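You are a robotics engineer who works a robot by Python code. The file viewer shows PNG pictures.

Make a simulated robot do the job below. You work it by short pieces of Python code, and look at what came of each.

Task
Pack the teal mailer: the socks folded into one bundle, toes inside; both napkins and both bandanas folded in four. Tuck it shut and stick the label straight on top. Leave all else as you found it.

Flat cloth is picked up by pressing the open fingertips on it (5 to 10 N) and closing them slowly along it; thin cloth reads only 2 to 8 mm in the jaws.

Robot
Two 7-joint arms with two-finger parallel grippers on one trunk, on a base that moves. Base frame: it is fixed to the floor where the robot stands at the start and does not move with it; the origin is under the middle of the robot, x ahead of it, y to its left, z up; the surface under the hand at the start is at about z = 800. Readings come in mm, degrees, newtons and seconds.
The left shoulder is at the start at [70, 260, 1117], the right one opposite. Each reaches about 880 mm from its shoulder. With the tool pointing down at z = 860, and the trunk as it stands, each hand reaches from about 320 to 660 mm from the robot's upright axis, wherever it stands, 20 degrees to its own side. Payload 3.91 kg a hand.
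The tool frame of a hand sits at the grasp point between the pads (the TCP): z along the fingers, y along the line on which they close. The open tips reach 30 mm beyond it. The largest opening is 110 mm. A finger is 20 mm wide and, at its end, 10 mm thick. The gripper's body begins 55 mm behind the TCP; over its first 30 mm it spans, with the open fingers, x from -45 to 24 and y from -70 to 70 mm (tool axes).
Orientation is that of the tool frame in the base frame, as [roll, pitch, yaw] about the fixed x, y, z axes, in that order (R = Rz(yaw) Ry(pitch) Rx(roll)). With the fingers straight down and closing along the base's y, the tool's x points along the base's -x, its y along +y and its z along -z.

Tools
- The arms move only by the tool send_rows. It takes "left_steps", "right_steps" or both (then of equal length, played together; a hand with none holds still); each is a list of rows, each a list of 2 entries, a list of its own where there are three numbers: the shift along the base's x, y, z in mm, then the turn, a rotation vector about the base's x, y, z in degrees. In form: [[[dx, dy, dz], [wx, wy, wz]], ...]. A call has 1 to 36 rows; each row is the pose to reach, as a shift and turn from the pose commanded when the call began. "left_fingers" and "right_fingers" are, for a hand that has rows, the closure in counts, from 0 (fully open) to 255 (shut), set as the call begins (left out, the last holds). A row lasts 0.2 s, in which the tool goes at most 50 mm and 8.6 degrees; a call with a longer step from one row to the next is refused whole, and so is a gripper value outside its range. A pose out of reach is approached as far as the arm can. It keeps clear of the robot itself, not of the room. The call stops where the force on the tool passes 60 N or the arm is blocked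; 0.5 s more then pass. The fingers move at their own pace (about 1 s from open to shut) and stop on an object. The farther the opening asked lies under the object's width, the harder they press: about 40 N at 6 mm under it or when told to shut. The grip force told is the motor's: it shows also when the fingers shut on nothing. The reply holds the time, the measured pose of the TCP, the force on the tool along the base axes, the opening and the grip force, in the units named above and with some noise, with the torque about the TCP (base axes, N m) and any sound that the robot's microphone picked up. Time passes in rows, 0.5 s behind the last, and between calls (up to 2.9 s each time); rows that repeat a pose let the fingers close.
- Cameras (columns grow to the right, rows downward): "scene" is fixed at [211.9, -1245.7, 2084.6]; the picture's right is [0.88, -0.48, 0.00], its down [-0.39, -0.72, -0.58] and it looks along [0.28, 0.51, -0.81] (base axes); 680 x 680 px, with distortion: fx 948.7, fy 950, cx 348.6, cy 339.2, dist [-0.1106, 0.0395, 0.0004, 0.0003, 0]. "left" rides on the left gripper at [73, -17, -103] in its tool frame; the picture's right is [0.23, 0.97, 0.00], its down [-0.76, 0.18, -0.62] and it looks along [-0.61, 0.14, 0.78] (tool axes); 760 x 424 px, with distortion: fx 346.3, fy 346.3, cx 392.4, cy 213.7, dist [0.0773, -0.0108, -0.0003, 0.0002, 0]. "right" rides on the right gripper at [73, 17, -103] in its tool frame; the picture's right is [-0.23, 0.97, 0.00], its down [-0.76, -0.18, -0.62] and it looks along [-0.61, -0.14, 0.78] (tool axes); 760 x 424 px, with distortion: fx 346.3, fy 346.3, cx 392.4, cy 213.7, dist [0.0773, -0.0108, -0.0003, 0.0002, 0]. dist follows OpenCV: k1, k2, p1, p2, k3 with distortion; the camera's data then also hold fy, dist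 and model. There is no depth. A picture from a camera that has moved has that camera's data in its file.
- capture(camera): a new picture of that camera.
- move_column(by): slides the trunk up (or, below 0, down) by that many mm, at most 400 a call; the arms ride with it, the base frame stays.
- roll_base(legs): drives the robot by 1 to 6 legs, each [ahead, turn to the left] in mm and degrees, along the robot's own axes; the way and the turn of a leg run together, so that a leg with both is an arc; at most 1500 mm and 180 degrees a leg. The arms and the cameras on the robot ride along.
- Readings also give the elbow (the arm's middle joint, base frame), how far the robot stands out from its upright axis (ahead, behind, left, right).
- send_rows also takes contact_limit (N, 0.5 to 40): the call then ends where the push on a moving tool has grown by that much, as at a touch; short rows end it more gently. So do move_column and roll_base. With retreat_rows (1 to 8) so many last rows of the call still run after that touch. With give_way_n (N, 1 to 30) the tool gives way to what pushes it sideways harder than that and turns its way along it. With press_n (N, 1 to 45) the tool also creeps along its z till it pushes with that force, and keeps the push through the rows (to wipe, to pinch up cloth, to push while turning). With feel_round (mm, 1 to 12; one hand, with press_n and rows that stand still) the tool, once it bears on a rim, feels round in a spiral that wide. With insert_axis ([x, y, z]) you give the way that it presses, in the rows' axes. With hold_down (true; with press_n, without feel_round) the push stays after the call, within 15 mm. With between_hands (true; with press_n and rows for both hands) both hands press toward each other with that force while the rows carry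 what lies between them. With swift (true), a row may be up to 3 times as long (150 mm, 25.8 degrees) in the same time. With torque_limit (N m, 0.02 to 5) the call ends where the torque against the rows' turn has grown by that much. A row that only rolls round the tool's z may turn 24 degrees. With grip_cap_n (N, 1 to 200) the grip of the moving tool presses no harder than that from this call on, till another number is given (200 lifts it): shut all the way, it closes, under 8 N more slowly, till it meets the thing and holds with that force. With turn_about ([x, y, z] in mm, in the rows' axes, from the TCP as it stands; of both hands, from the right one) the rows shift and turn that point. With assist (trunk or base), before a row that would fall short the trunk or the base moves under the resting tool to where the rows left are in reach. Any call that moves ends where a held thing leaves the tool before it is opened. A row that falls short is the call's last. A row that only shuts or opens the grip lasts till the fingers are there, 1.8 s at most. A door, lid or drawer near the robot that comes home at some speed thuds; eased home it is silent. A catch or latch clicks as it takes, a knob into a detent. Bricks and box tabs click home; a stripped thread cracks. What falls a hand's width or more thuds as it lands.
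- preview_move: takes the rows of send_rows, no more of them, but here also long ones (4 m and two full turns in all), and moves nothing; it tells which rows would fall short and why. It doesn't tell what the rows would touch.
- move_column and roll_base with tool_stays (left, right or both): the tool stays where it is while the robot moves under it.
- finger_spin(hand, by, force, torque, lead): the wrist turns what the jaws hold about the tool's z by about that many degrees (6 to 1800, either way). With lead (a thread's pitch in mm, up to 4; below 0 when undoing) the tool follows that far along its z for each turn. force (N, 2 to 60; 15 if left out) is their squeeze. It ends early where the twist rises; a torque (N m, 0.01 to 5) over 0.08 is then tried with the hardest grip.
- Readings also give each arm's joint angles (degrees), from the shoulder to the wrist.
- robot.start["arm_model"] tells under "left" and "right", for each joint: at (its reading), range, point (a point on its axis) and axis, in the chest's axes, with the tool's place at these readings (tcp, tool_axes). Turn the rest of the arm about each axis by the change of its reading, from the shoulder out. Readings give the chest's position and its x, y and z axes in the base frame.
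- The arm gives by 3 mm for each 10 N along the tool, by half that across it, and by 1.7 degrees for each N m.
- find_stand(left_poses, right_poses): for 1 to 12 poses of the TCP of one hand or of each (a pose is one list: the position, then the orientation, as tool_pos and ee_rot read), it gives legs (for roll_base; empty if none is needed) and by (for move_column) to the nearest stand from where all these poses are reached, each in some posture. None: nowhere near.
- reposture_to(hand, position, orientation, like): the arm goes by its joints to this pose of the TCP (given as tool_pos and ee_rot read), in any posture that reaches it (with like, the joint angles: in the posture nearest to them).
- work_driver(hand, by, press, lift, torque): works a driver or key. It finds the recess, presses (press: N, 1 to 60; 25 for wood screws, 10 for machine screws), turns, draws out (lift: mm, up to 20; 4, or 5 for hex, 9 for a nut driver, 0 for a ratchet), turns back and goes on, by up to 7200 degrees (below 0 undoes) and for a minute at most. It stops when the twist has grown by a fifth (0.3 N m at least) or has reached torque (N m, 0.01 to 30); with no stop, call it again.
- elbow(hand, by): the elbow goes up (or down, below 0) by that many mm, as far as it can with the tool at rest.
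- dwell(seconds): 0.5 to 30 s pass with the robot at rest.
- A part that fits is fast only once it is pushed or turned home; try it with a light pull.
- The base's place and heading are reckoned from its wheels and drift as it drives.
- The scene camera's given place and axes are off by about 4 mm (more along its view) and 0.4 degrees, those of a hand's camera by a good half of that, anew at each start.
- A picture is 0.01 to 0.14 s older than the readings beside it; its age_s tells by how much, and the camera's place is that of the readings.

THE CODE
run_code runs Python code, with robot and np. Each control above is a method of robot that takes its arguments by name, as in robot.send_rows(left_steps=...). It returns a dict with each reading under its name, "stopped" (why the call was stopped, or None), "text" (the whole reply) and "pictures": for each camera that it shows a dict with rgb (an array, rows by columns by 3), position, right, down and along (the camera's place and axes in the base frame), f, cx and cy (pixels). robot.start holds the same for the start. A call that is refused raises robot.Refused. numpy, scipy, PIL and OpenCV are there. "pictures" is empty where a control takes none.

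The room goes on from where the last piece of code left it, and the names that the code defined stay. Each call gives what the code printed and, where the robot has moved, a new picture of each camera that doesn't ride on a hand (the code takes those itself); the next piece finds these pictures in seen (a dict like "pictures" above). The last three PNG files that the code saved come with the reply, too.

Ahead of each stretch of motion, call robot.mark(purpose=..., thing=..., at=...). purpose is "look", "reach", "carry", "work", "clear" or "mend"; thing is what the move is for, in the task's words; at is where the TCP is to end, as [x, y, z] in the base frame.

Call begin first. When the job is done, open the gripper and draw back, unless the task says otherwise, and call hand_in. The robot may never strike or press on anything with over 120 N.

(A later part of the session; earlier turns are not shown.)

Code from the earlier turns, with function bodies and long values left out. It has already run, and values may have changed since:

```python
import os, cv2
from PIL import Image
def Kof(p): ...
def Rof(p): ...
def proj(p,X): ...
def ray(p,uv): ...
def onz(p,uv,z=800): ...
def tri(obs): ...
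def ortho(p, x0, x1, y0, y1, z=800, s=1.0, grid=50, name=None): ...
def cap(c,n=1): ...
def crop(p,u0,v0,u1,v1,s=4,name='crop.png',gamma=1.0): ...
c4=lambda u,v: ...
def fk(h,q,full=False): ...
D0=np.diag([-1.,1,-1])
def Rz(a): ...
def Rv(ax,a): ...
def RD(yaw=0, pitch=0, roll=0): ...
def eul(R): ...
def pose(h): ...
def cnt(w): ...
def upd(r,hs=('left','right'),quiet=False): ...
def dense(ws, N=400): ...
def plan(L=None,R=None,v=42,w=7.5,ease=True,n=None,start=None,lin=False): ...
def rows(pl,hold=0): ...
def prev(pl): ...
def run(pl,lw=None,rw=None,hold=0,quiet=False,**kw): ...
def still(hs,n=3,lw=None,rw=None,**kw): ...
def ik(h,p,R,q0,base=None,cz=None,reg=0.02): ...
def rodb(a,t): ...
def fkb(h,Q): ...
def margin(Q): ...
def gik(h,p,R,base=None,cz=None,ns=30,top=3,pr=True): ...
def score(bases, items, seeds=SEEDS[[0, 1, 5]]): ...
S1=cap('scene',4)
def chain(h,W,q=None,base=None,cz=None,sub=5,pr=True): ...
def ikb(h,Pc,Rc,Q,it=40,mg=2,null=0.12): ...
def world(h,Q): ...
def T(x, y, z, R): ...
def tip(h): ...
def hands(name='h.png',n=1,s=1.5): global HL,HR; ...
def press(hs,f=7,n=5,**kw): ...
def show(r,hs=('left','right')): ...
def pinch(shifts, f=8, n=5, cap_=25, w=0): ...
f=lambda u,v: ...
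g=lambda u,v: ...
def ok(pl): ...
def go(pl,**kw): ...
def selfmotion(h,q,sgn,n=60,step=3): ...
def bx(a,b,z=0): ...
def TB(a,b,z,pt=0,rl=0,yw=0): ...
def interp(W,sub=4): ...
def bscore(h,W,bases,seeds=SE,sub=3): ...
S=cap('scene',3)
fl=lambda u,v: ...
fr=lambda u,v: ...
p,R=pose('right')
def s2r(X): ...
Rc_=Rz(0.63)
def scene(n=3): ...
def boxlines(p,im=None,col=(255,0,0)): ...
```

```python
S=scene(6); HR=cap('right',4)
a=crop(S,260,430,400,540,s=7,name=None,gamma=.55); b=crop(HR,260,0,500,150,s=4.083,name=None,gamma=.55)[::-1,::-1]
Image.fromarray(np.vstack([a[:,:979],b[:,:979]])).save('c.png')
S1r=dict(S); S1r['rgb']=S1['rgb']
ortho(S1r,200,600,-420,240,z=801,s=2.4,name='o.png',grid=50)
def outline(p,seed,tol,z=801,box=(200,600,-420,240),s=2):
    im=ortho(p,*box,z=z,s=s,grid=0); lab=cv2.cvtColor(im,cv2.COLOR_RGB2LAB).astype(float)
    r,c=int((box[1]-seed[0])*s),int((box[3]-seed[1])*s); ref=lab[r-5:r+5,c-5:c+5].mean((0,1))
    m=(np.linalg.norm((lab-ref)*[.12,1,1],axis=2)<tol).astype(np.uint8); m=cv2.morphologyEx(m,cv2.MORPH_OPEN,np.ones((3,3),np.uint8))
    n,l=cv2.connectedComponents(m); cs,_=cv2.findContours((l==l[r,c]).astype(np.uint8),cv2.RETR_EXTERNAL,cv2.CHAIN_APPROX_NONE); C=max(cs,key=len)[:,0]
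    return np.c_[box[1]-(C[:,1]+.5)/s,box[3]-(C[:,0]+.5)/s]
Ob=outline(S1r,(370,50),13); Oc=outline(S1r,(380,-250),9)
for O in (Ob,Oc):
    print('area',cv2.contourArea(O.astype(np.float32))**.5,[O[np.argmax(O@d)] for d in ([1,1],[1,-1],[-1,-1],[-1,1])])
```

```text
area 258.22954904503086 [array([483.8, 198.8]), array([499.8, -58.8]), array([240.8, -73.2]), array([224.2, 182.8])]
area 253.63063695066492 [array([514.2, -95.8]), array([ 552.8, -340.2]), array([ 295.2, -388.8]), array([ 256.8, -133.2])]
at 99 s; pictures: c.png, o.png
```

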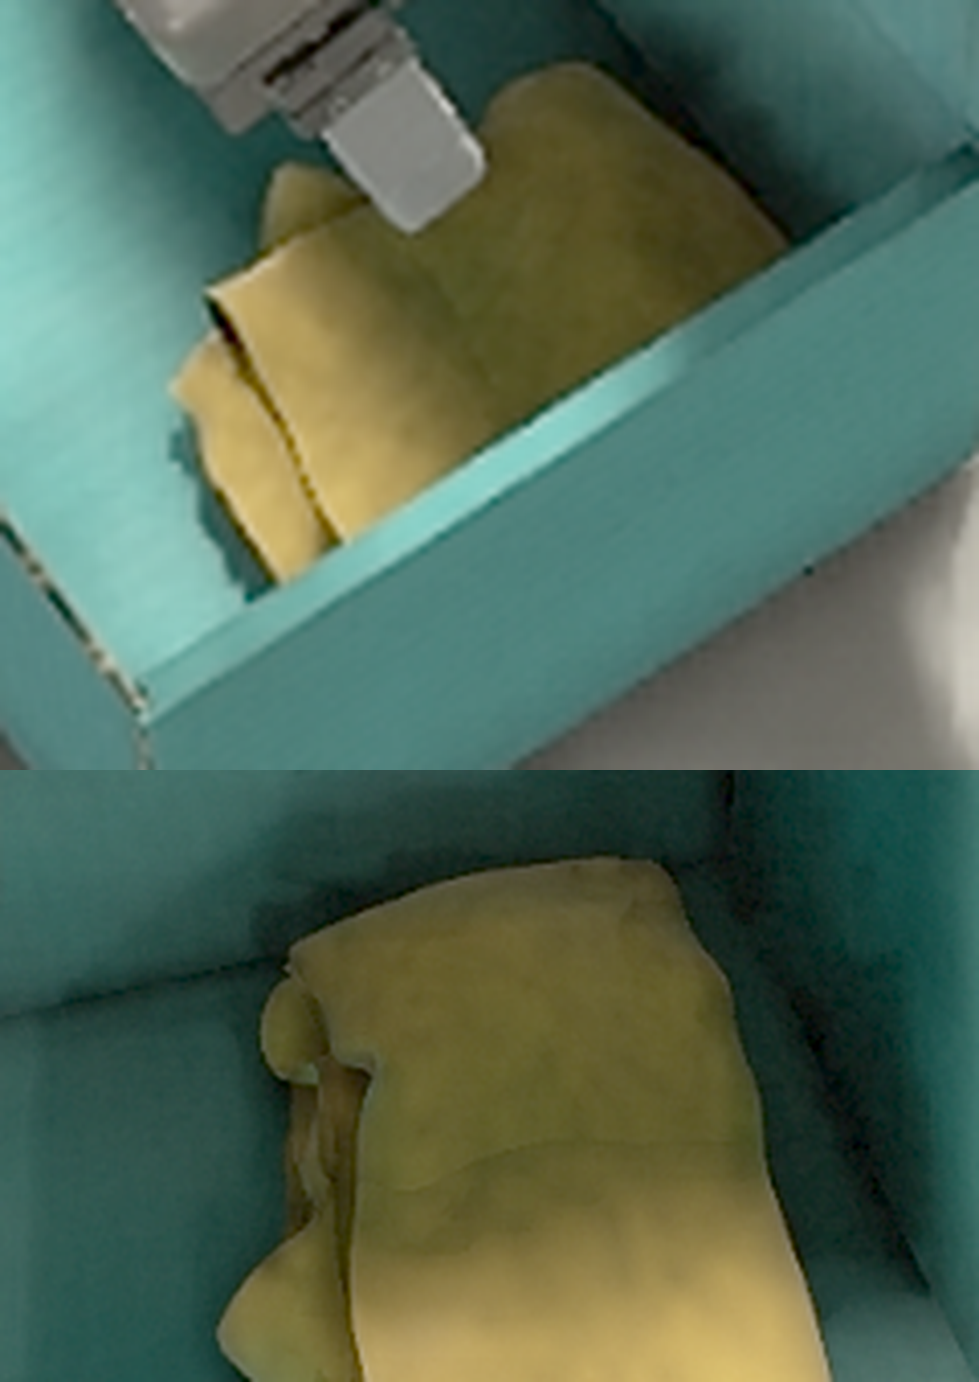

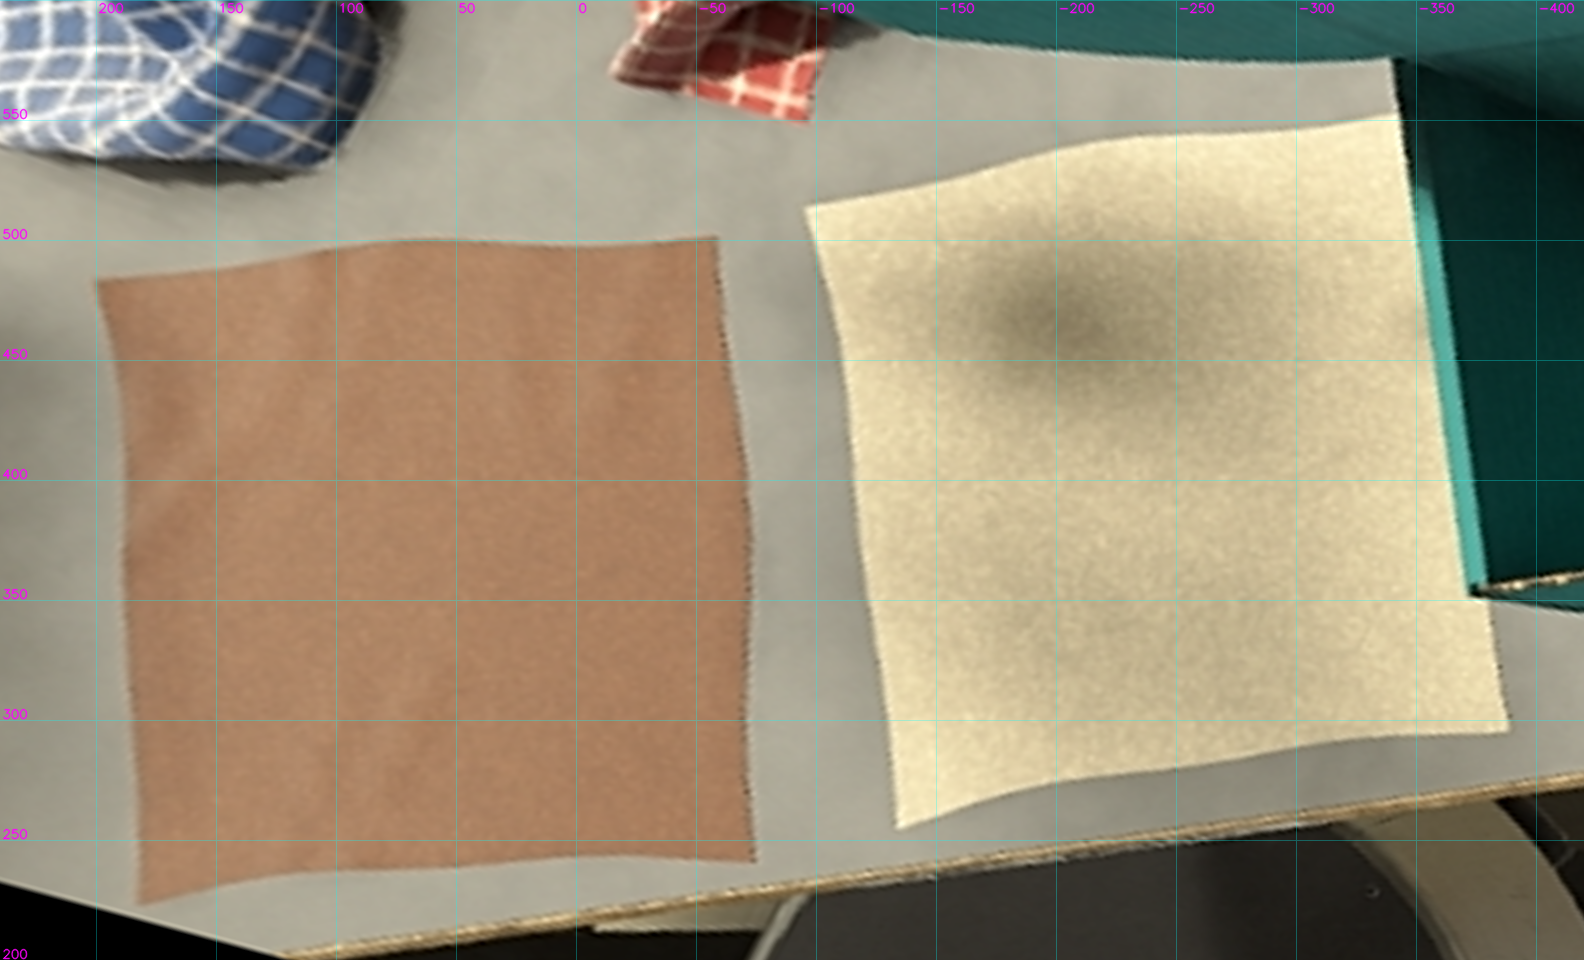

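```python
def midchord(O,p,u,wd=12):
    u=np.array(u,float)[:2]; v=np.array([-u[1],u[0]]); d=O-p; sel=np.abs(d@v)<wd; s=d[sel]@u
    hi=np.median(s[s>0]);lo=np.median(s[s<0]); return p+u*(hi+lo)/2,hi-lo
yw=8.5; u=Rz(yw)[:2,0]; v=Rz(yw)[:2,1]
c=np.array([405,-241.])
gl,l1=midchord(Oc,c+v*96,u); gr,l2=midchord(Oc,c-v*88,u); print(gl,l1,gr,l2)
RL=RD(yw-90,8);RR=RD(yw+90,2)
robot.mark(purpose='reach',thing='cream napkin, middle line',at=T(*gr,802,RR)[0].tolist())
pl=plan(L=[T(330,-10,920,RD(-38,20,-5)),T(370,-80,900,RD(-60,14)),T(gl[0],gl[1]+10,860,RD(yw-90,9)),T(*gl,809,RL)],
        R=[T(440,-520,975,RD(30,20)),T(425,-370,960,RD(70,16)),T(gr[0],gr[1]+4,870,RD(yw+90,4)),T(*gr,809,RR)],v=42)
chain('left',pl['left'][::4]+pl['left'][-1:],sub=3);chain('right',pl['right'][::4]+pl['right'][-1:],sub=3)
print(ok(pl))
def campos(h,p,R): return p+R@np.array([73,-17 if h=='left' else 17,-103.])
for (p,R) in pl['right']: print((p+30*R[:,2]).round(),campos('right',p,R).round())
```

```text
[ 392.3 -145.8] 258.7396115997741 [ 420.6 -327.6] 257.5201839579548
left [294.  25. 962.] q [  57   26 -112  131  -57  -67  150] err 0.0 m 13 elbow [ 366.  314. 1223.]
left [336. -18. 947.] q [  63   19 -110  119  -57  -49  133] err 0.0 m 17 elbow [ 396.  271. 1246.]
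left [364. -70. 933.] q [  65    9 -111  105  -58  -38  120] err 0.0 m 26 elbow [ 414.  204. 1258.]
left [ 388. -118.  907.] q [  64    0 -109   87  -58  -27   94] err 0.0 m 23 elbow [ 410.  148. 1250.]
left [ 392. -142.  840.] q [  52   -4 -101   67  -57  -29   73] err 0.0 m 19 elbow [ 365.  116. 1189.]
right [ 448. -622.  999.] q [  18   10   36   97   34 -108  -81] err 0.0 m 7 elbow [ 203. -424. 1080.]
right [ 428. -482. 1006.] q [  20  -18   56  114  -17 -113  -79] err 22.8 m 2 elbow [ 213. -253. 1085.]
right [ 422. -383.  993.] q [   5  -21   33  117  -11 -113  -92] err 51.1 m 2 elbow [ 130. -224. 1069.]
right [ 421. -332.  935.] q [   3   -2    1  106   13 -111 -108] err 30.2 m 2 elbow [ 122. -326. 1050.]
right [ 421. -329.  839.] q [   2   -1   -3   90   15  -93 -111] err 0.0 m 10 elbow [ 113. -330. 1048.]
PREVIEW: right hand would fall short: row 5, 6, 7, 8, 9, 10, 11, 12, 13, 14, 15, 16 (row 5: joint 6 at its end (1 is at the shoulder); short by 12.0 mm and 3.0 degrees; another posture of the arm reaches the last pose; with assist the robot looks for a place from which the rows are in reach)
False
[ 457. -620.  970.] [ 347. -625. 1077.]
[ 449. -580.  975.] [ 338. -600. 1078.]
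[ 443. -542.  978.] [ 333. -576. 1079.]
[ 439. -508.  978.] [ 333. -555. 1078.]
[ 436. -476.  977.] [ 337. -535. 1078.]
[ 433. -446.  975.] [ 343. -517. 1077.]
[ 430. -419.  973.] [ 350. -499. 1075.]
[ 428. -396.  969.] [ 359. -483. 1074.]
[ 426. -375.  964.] [ 369. -468. 1071.]
[ 424. -359.  957.] [ 380. -456. 1067.]
[ 423. -347.  945.] [ 391. -444. 1059.]
[ 422. -337.  928.] [ 401. -431. 1046.]
[ 421. -328.  905.] [ 411. -418. 1028.]
[ 421. -324.  867.] [ 416. -407.  995.]
[ 421. -326.  827.] [ 416. -406.  957.]
[ 421. -328.  809.] [ 415. -407.  940.]
at 99 s; pictures: scene
```

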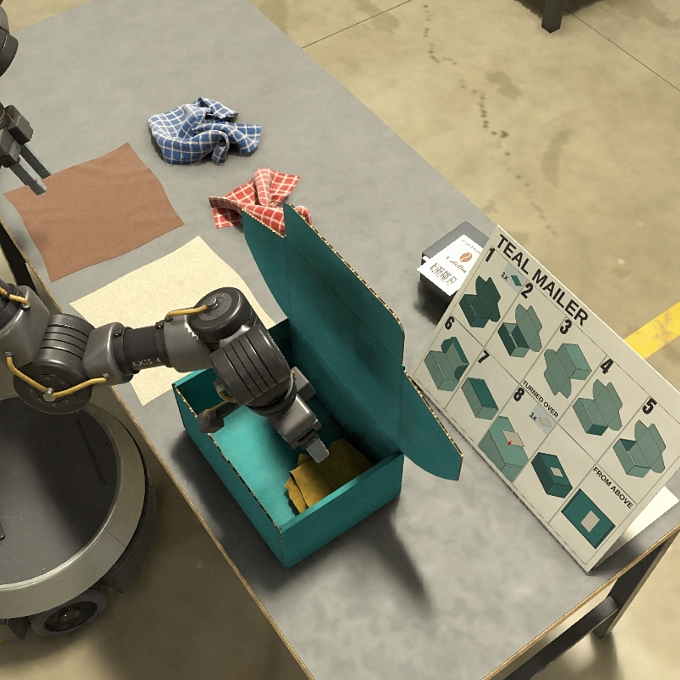

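```python
def RW(yaw,lx=0,ly=0):
    a=np.hypot(lx,ly)
    return (Rv([ly,-lx,0],a) if a>1e-6 else np.eye(3))@Rz(yaw)@D0
pl=plan(L=[T(330,-10,920,RD(-38,20,-5)),T(370,-80,900,RD(-60,14)),T(gl[0],gl[1]+10,860,RD(yw-90,9)),T(*gl,809,RL)],
        R=[T(440,-510,972,RW(30,24,0)),T(428,-365,955,RW(68,22,4)),T(gr[0],gr[1]+4,865,RW(yw+88,6,3)),T(*gr,809,RR)],v=42,w=8)
go(pl,lw=40,rw=40)
r=press(('left','right'),7,7)
hands()
```

```text
left [ 391.3 -141.9  840.4] [179.8   8.   98.3] F [0.3 0.2 0.5] w 40.3 g 0.1 q [  53   -5 -104   67  -56  -28   74]
  right [ 420.  -328.4  839.1] [-180.     2.5  -81.1] F [0.1 0.  0.1] w 41.9 g 0.0 q [   3   -1   -8   89   37  -93 -128]
  t 102.5 stopped None | 
  left [ 391.5 -141.4  832.1] [179.9   8.1  98.4] F [ 0.2  1.7 10. ] w 40.3 g 0.0 q [  52   -5 -104   65  -55  -28   73]
  right [ 419.6 -328.1  831.2] [-180.     2.4  -81.2] F [-1.  -0.6  6.4] w 38.9 g 0.3 q [   4   -2   -6   87   36  -91 -129]
  t 104.1 stopped None | 
   tips [array([ 392.2, -145.6,  801. ]), array([ 419.4, -326.9,  800.8])]
at 104 s; pictures: scene, h.png
```

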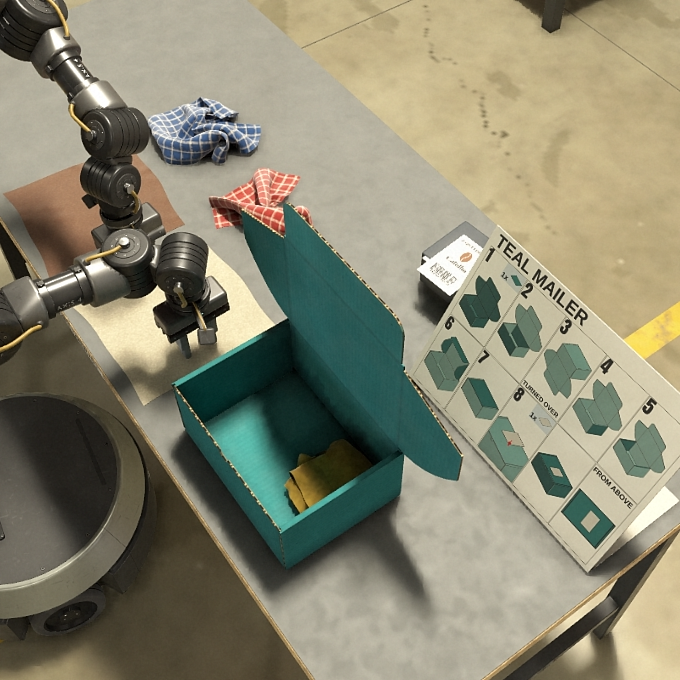

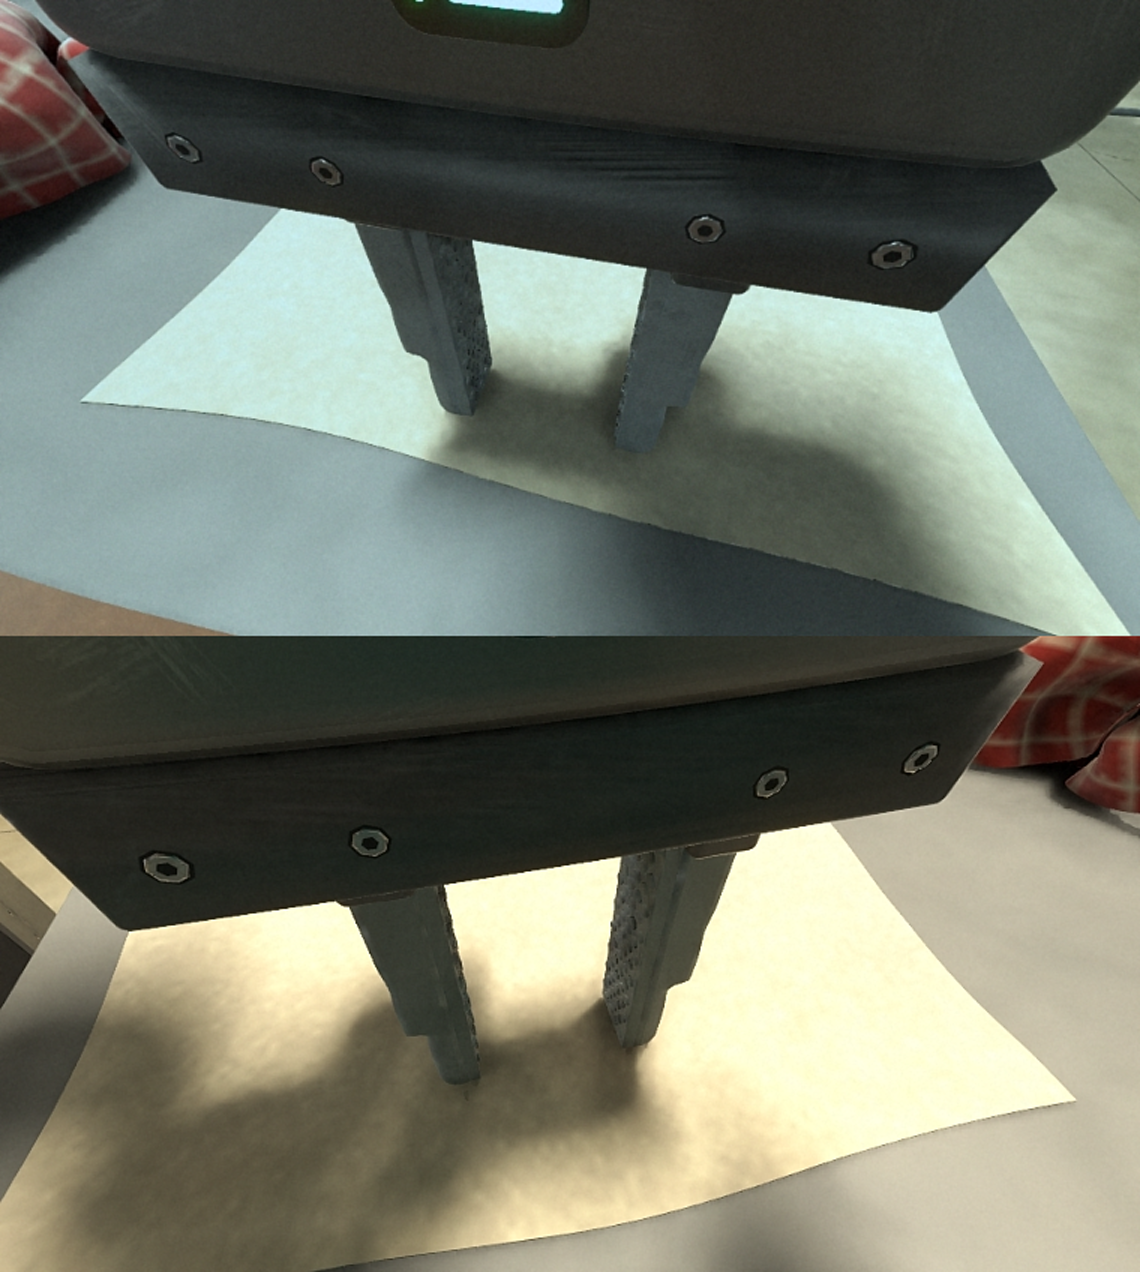

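```python
r=press(('left','right'),7,4,lw=0,rw=0,grip_cap_n=25)
hands()
```

```text
left [ 391.1 -142.1  832.2] [-179.8    8.1   98.5] F [ 0.6 -0.9  5.6] w 1.7 g 24.5 q [  52   -5 -104   65  -55  -27   73]
  right [ 419.9 -327.4  831.2] [-179.8    2.1  -81.2] F [-0.6  0.1  8.1] w 2.0 g 24.0 q [   3   -2   -7   87   36  -91 -128]
  t 106.8 stopped None | 
   tips [array([ 391.6, -146.3,  801.1]), array([ 419.8, -326.3,  800.9])]
at 107 s; pictures: scene, h.png
```

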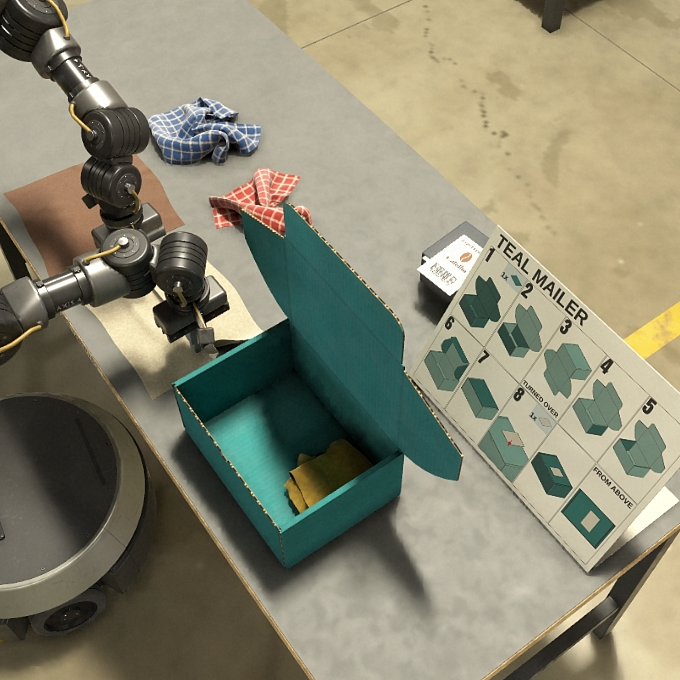

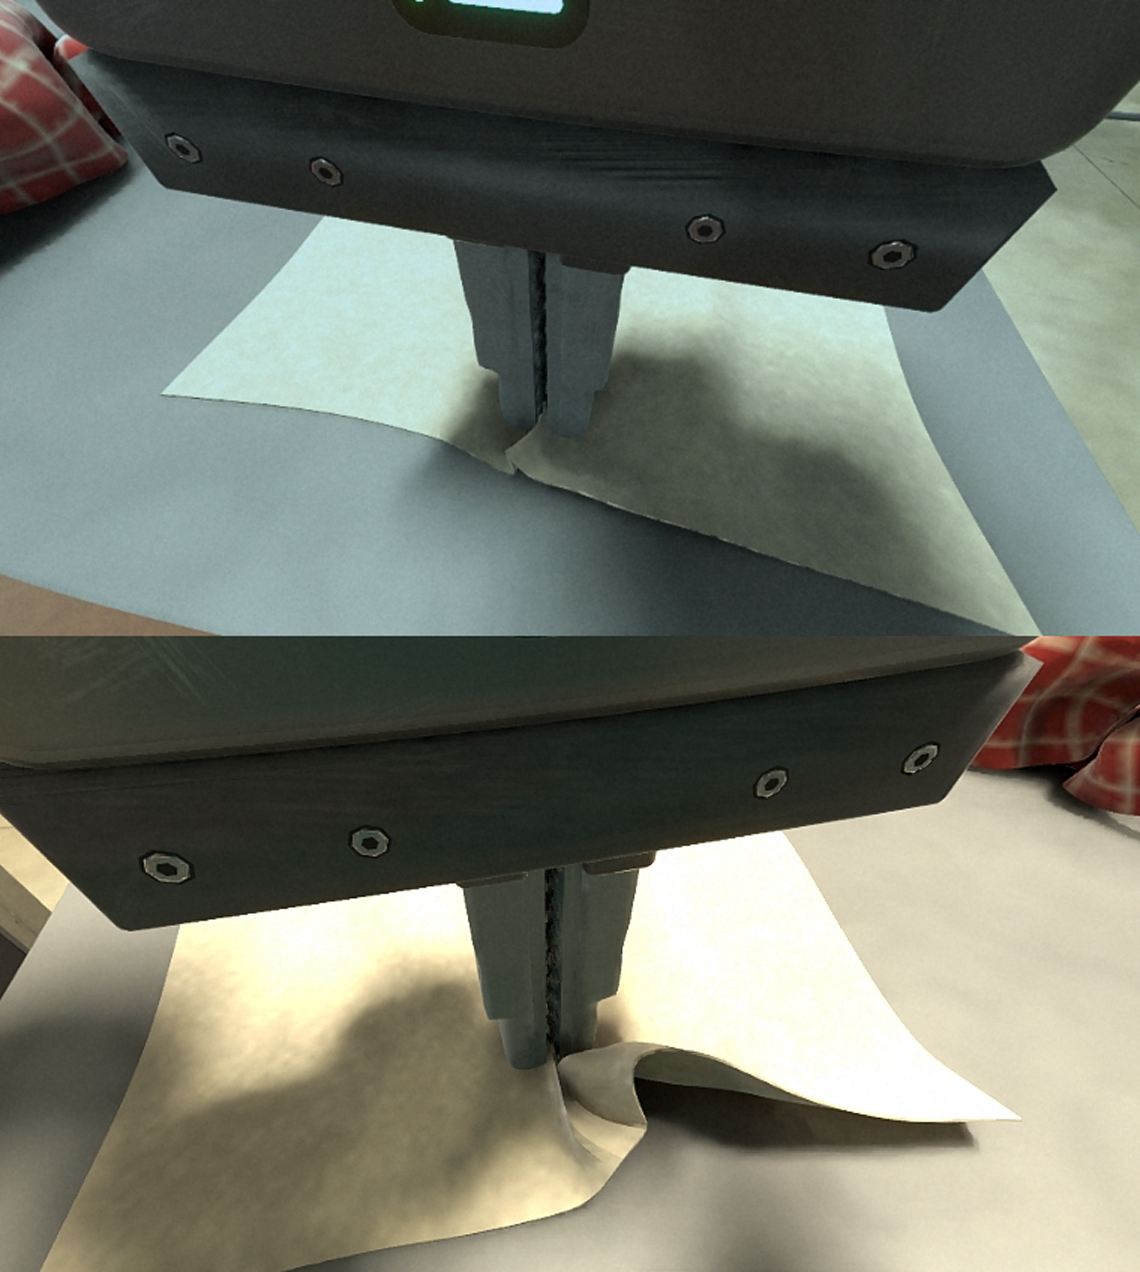

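```python
def two(c,half,yaw,z,lean=0,pl_=8,pr_=2):
    # both hands on a ridge through c, at right angles to direction yaw; lean>0: fingers point along yaw
    v=Rz(yaw)[:2,1]; Rl=Rv(Rz(yaw)[:,1],-lean)@RD(yaw-90,pl_); Rr=Rv(Rz(yaw)[:,1],-lean)@RD(yaw+90,pr_)
    c=np.array(c,float)[:2]
    return T(*(c+v*half),z,Rl),T(*(c-v*half),z,Rr)
def plan2(ws,**kw): return plan(L=[w[0] for w in ws],R=[w[1] for w in ws],**kw)
c0=(tip('left')+tip('right'))[:2]/2; hf=np.linalg.norm((tip('left')-tip('right'))[:2])/2; print(c0,hf)
robot.mark(purpose='work',thing='fold the cream napkin in half',at=two(c0-u*60,hf,yw,812,35)[1][0].tolist())
go(plan2([two(c0+u*8,hf+.5,yw,860,3),two(c0+u*55+v*8,hf+1,yw,925,14)],v=22))
hands(); S=scene(3); crop(S,60,180,330,430,s=4,name='c.png');
```

```text
[ 405.7 -236.3] 91.09966345278727
  left [ 438.5 -125.4  953.2] [165.7   8.   96.4] F [ 0.8 -2.5  0.1] w 1.7 g 25.1 q [ 64  -2 -99  87 -72 -41  92]
  right [ 465.1 -313.2  952.1] [-166.2    2.4  -81.1] F [0.  2.4 0. ] w 2.0 g 24.2 q [   5    3  -14  108   36 -100 -120]
  t 108.8 stopped None |
at 111 s; pictures: scene, h.png, c.png
```

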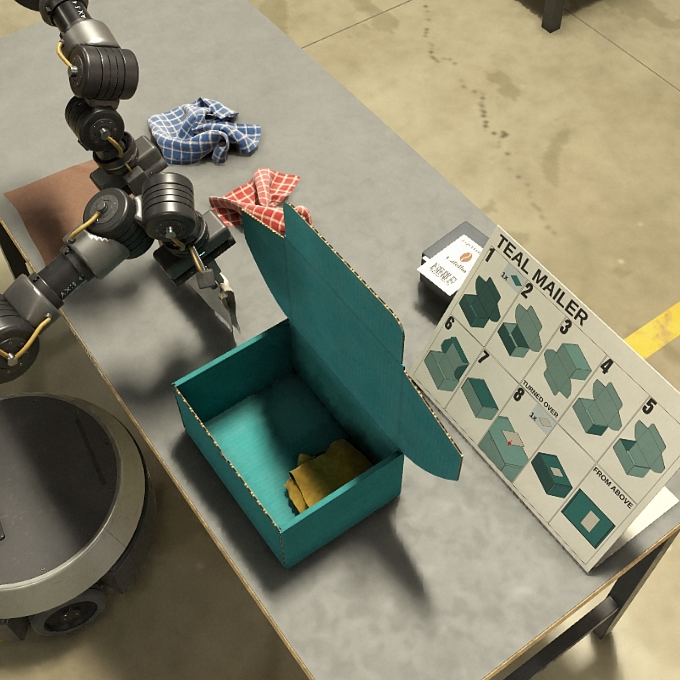

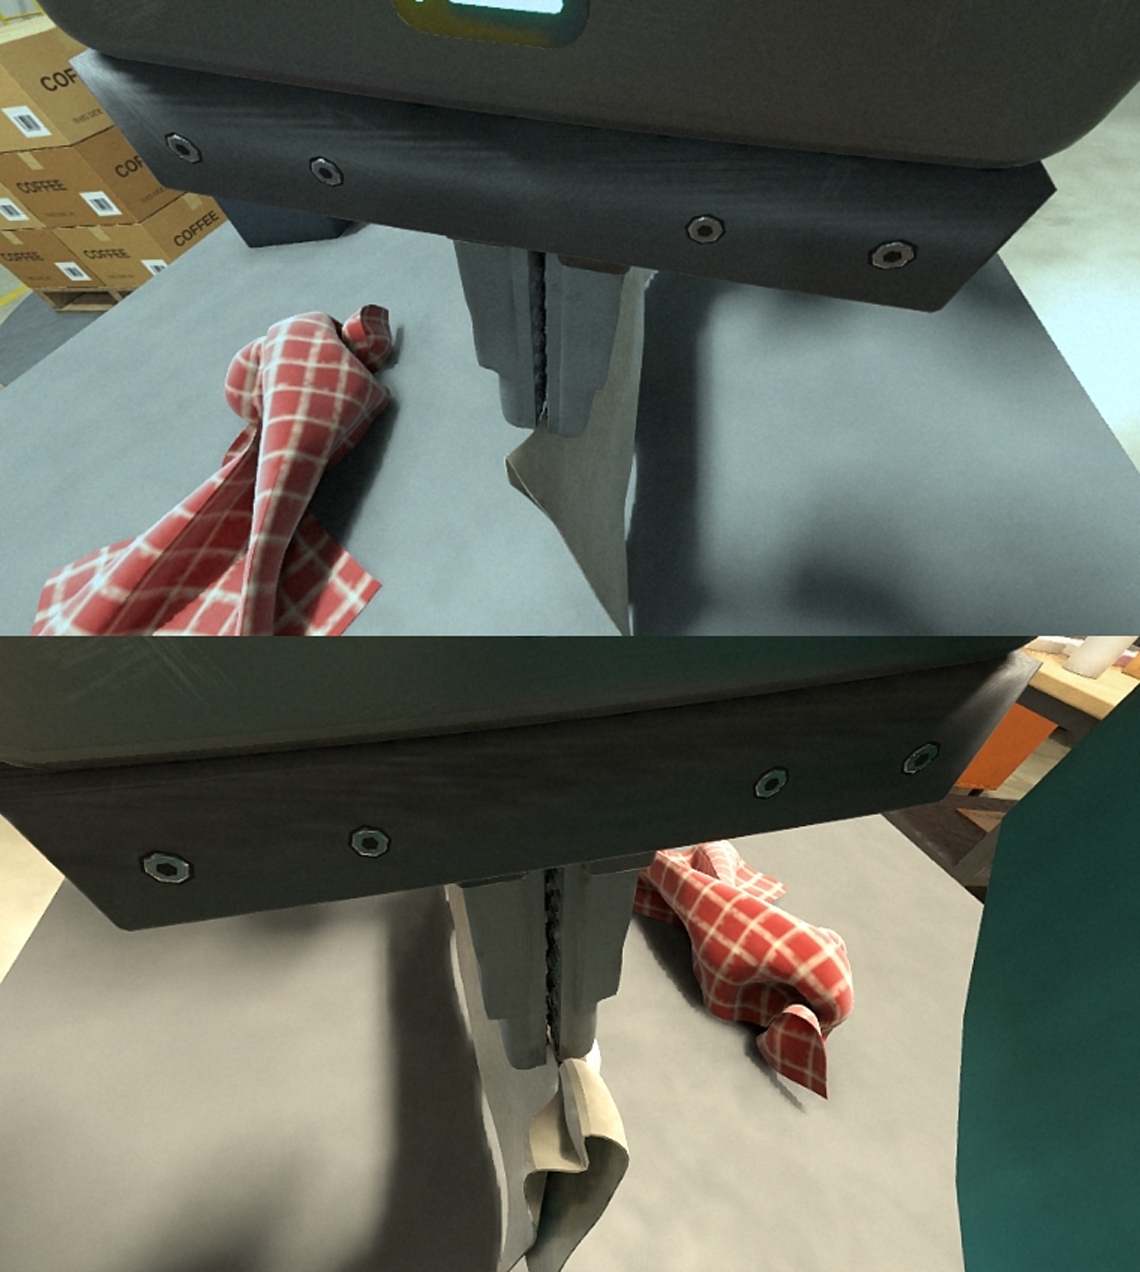

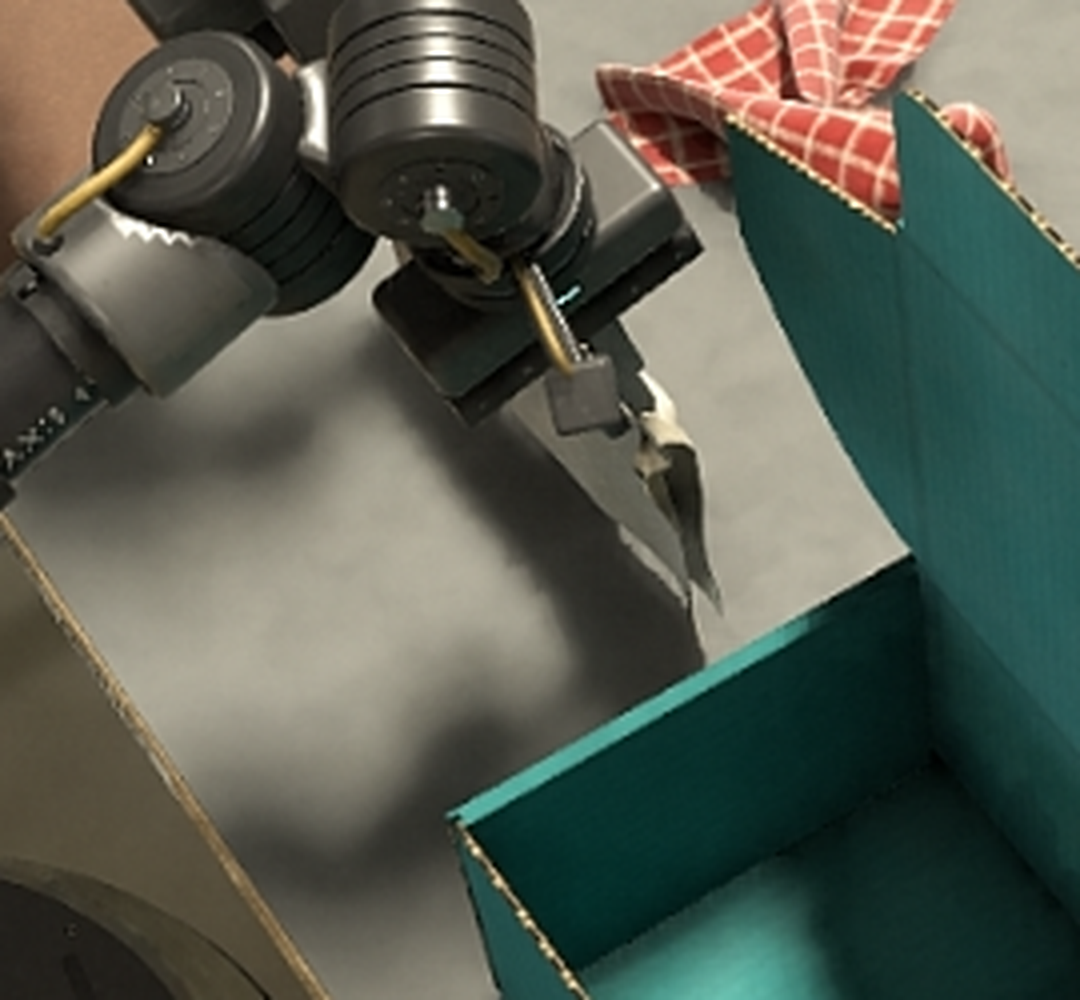

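```python
c1=(tip('left')+tip('right'))[:2]/2
go(plan2([two(c1-u*24,hf+.5,yw,904,20),two(c1-u*70,hf+.5,yw,862,28),two(c1-u*112,hf+.5,yw,824,35),two(c1-u*128,hf+.5,yw,812,38)],v=20))
hands('h0.png')
robot.mark(purpose='clear',thing='cream napkin',at=two(c1-u*160,hf+20,yw,880,25)[1][0].tolist())
still(('left','right'),1,lw=14,rw=14,grip_cap_n=200)
go(plan2([two(c1-u*152,hf+1,yw,838,38),two(c1-u*150,hf+10,yw,880,25)],v=28))
hands(); S=scene(3); ortho(S,200,600,-420,0,z=802,s=2.4,name='o.png',grid=50);
```

```text
left [ 299.9 -147.1  836.8] [141.9   6.2  93.9] F [ 0.5 -0.8  0.1] w 1.7 g 24.2 q [  41  -14 -120   77  -62  -81   99]
  right [ 328.4 -333.7  835.6] [-142.2    1.4  -80.2] F [ 0.   1.3 -0.2] w 2.0 g 24.8 q [-26  -8  17 106 -25 -42 -95]
  t 114.5 stopped None | 
  left [ 300.3 -146.7  836.9] [141.9   6.1  93.9] F [0.1 0.9 0.1] w 13.9 g 0.2 q [  41  -14 -120   77  -62  -81   99]
  right [ 328.4 -334.3  835.4] [-142.2    1.4  -80.2] F [0.2 0.  0. ] w 13.9 g 0.2 q [-26  -8  17 106 -25 -42 -95]
  t 120.0 stopped None | 
  left [ 282.6 -139.2  907.4] [154.7   7.1  94.9] F [0.1 0.6 0.3] w 13.9 g 0.2 q [ 18  -1 -74  98 -70 -97  61]
  right [ 312.9 -344.9  907.3] [-154.8    1.9  -81. ] F [ 0.2 -0.1 -0.1] w 13.9 g 0.1 q [-22  -1  19 123 -60 -68 -54]
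  t 121.7 stopped None |
at 122 s; pictures: scene, h0.png, h.png, o.png
```

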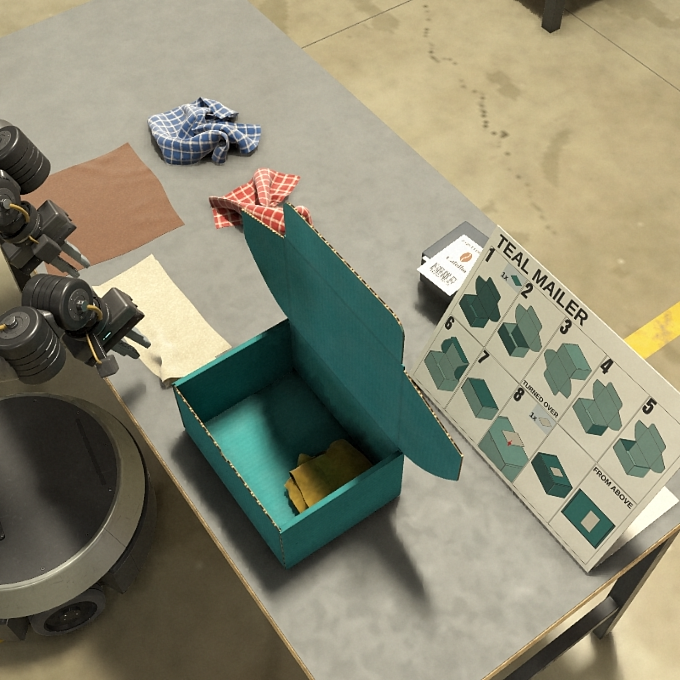

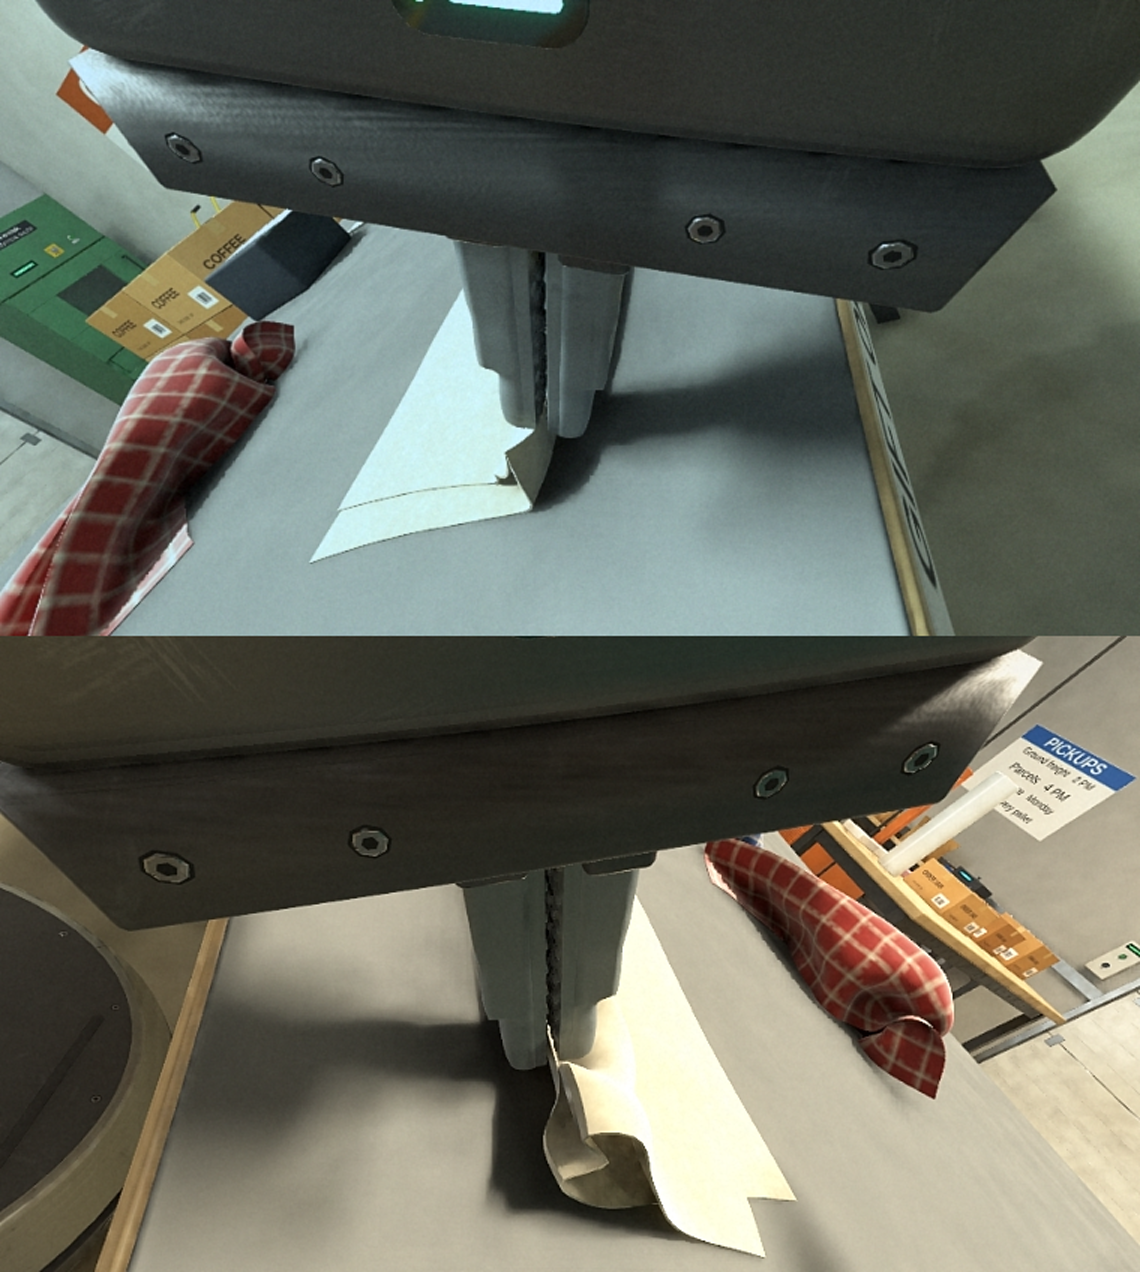

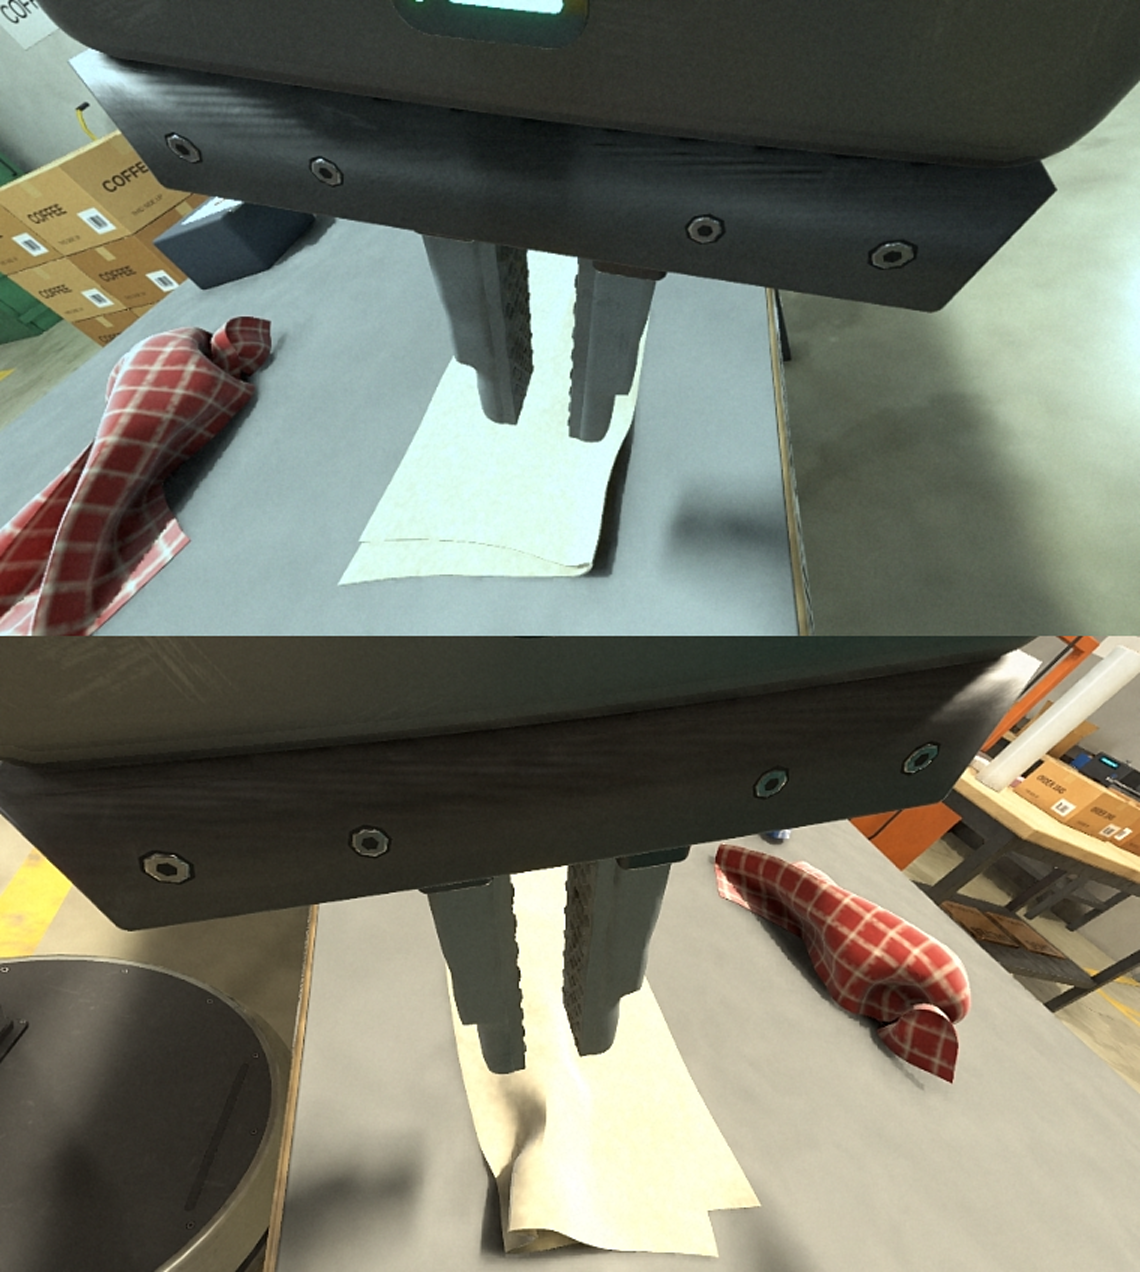

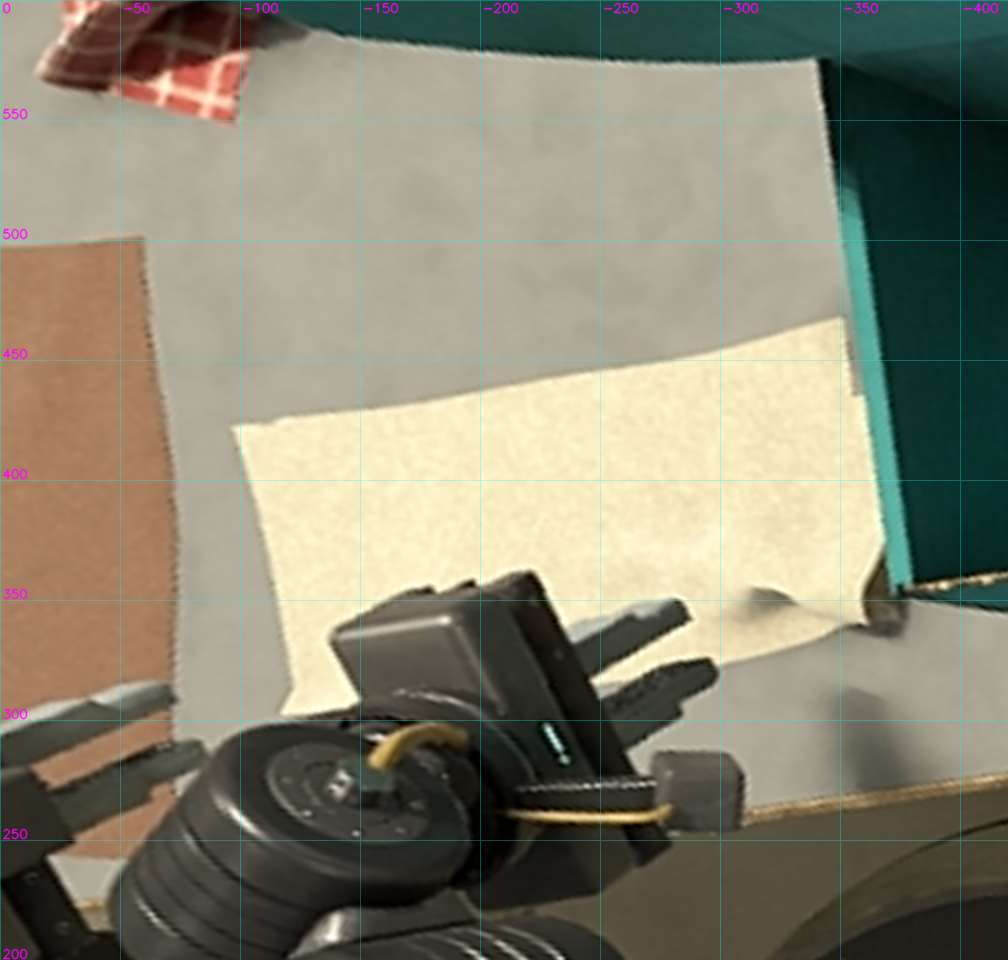

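```python
def enh(im,k=3.0):
    g=im.astype(np.float32); b=cv2.GaussianBlur(g,(0,0),8); return np.clip(b*.75+k*(g-b),0,255).astype(np.uint8)
HL=cap('left',5);HR=cap('right',5)
a=ortho(HL,270,500,-400,-70,z=802,s=3,grid=0); b=ortho(HR,270,500,-400,-70,z=802,s=3,grid=0)
Image.fromarray(np.vstack([enh(a),enh(b)])).save('ol.png')
print(onz(HL,[fl(339,585),fl(358,543),fl(590,574)],802),onz(HR,[fr(761,1206),fr(718,1257),fr(504,1253)],802))
```

```text
[[ 419.2  -97.4  802. ]
 [ 423.1 -114.9  802. ]
 [ 307.1 -124.3  802. ]] [[ 463.4 -354.5  802. ]
 [ 430.6 -375.3  802. ]
 [ 339.1 -375.9  802. ]]
at 122 s; pictures: ol.png
```

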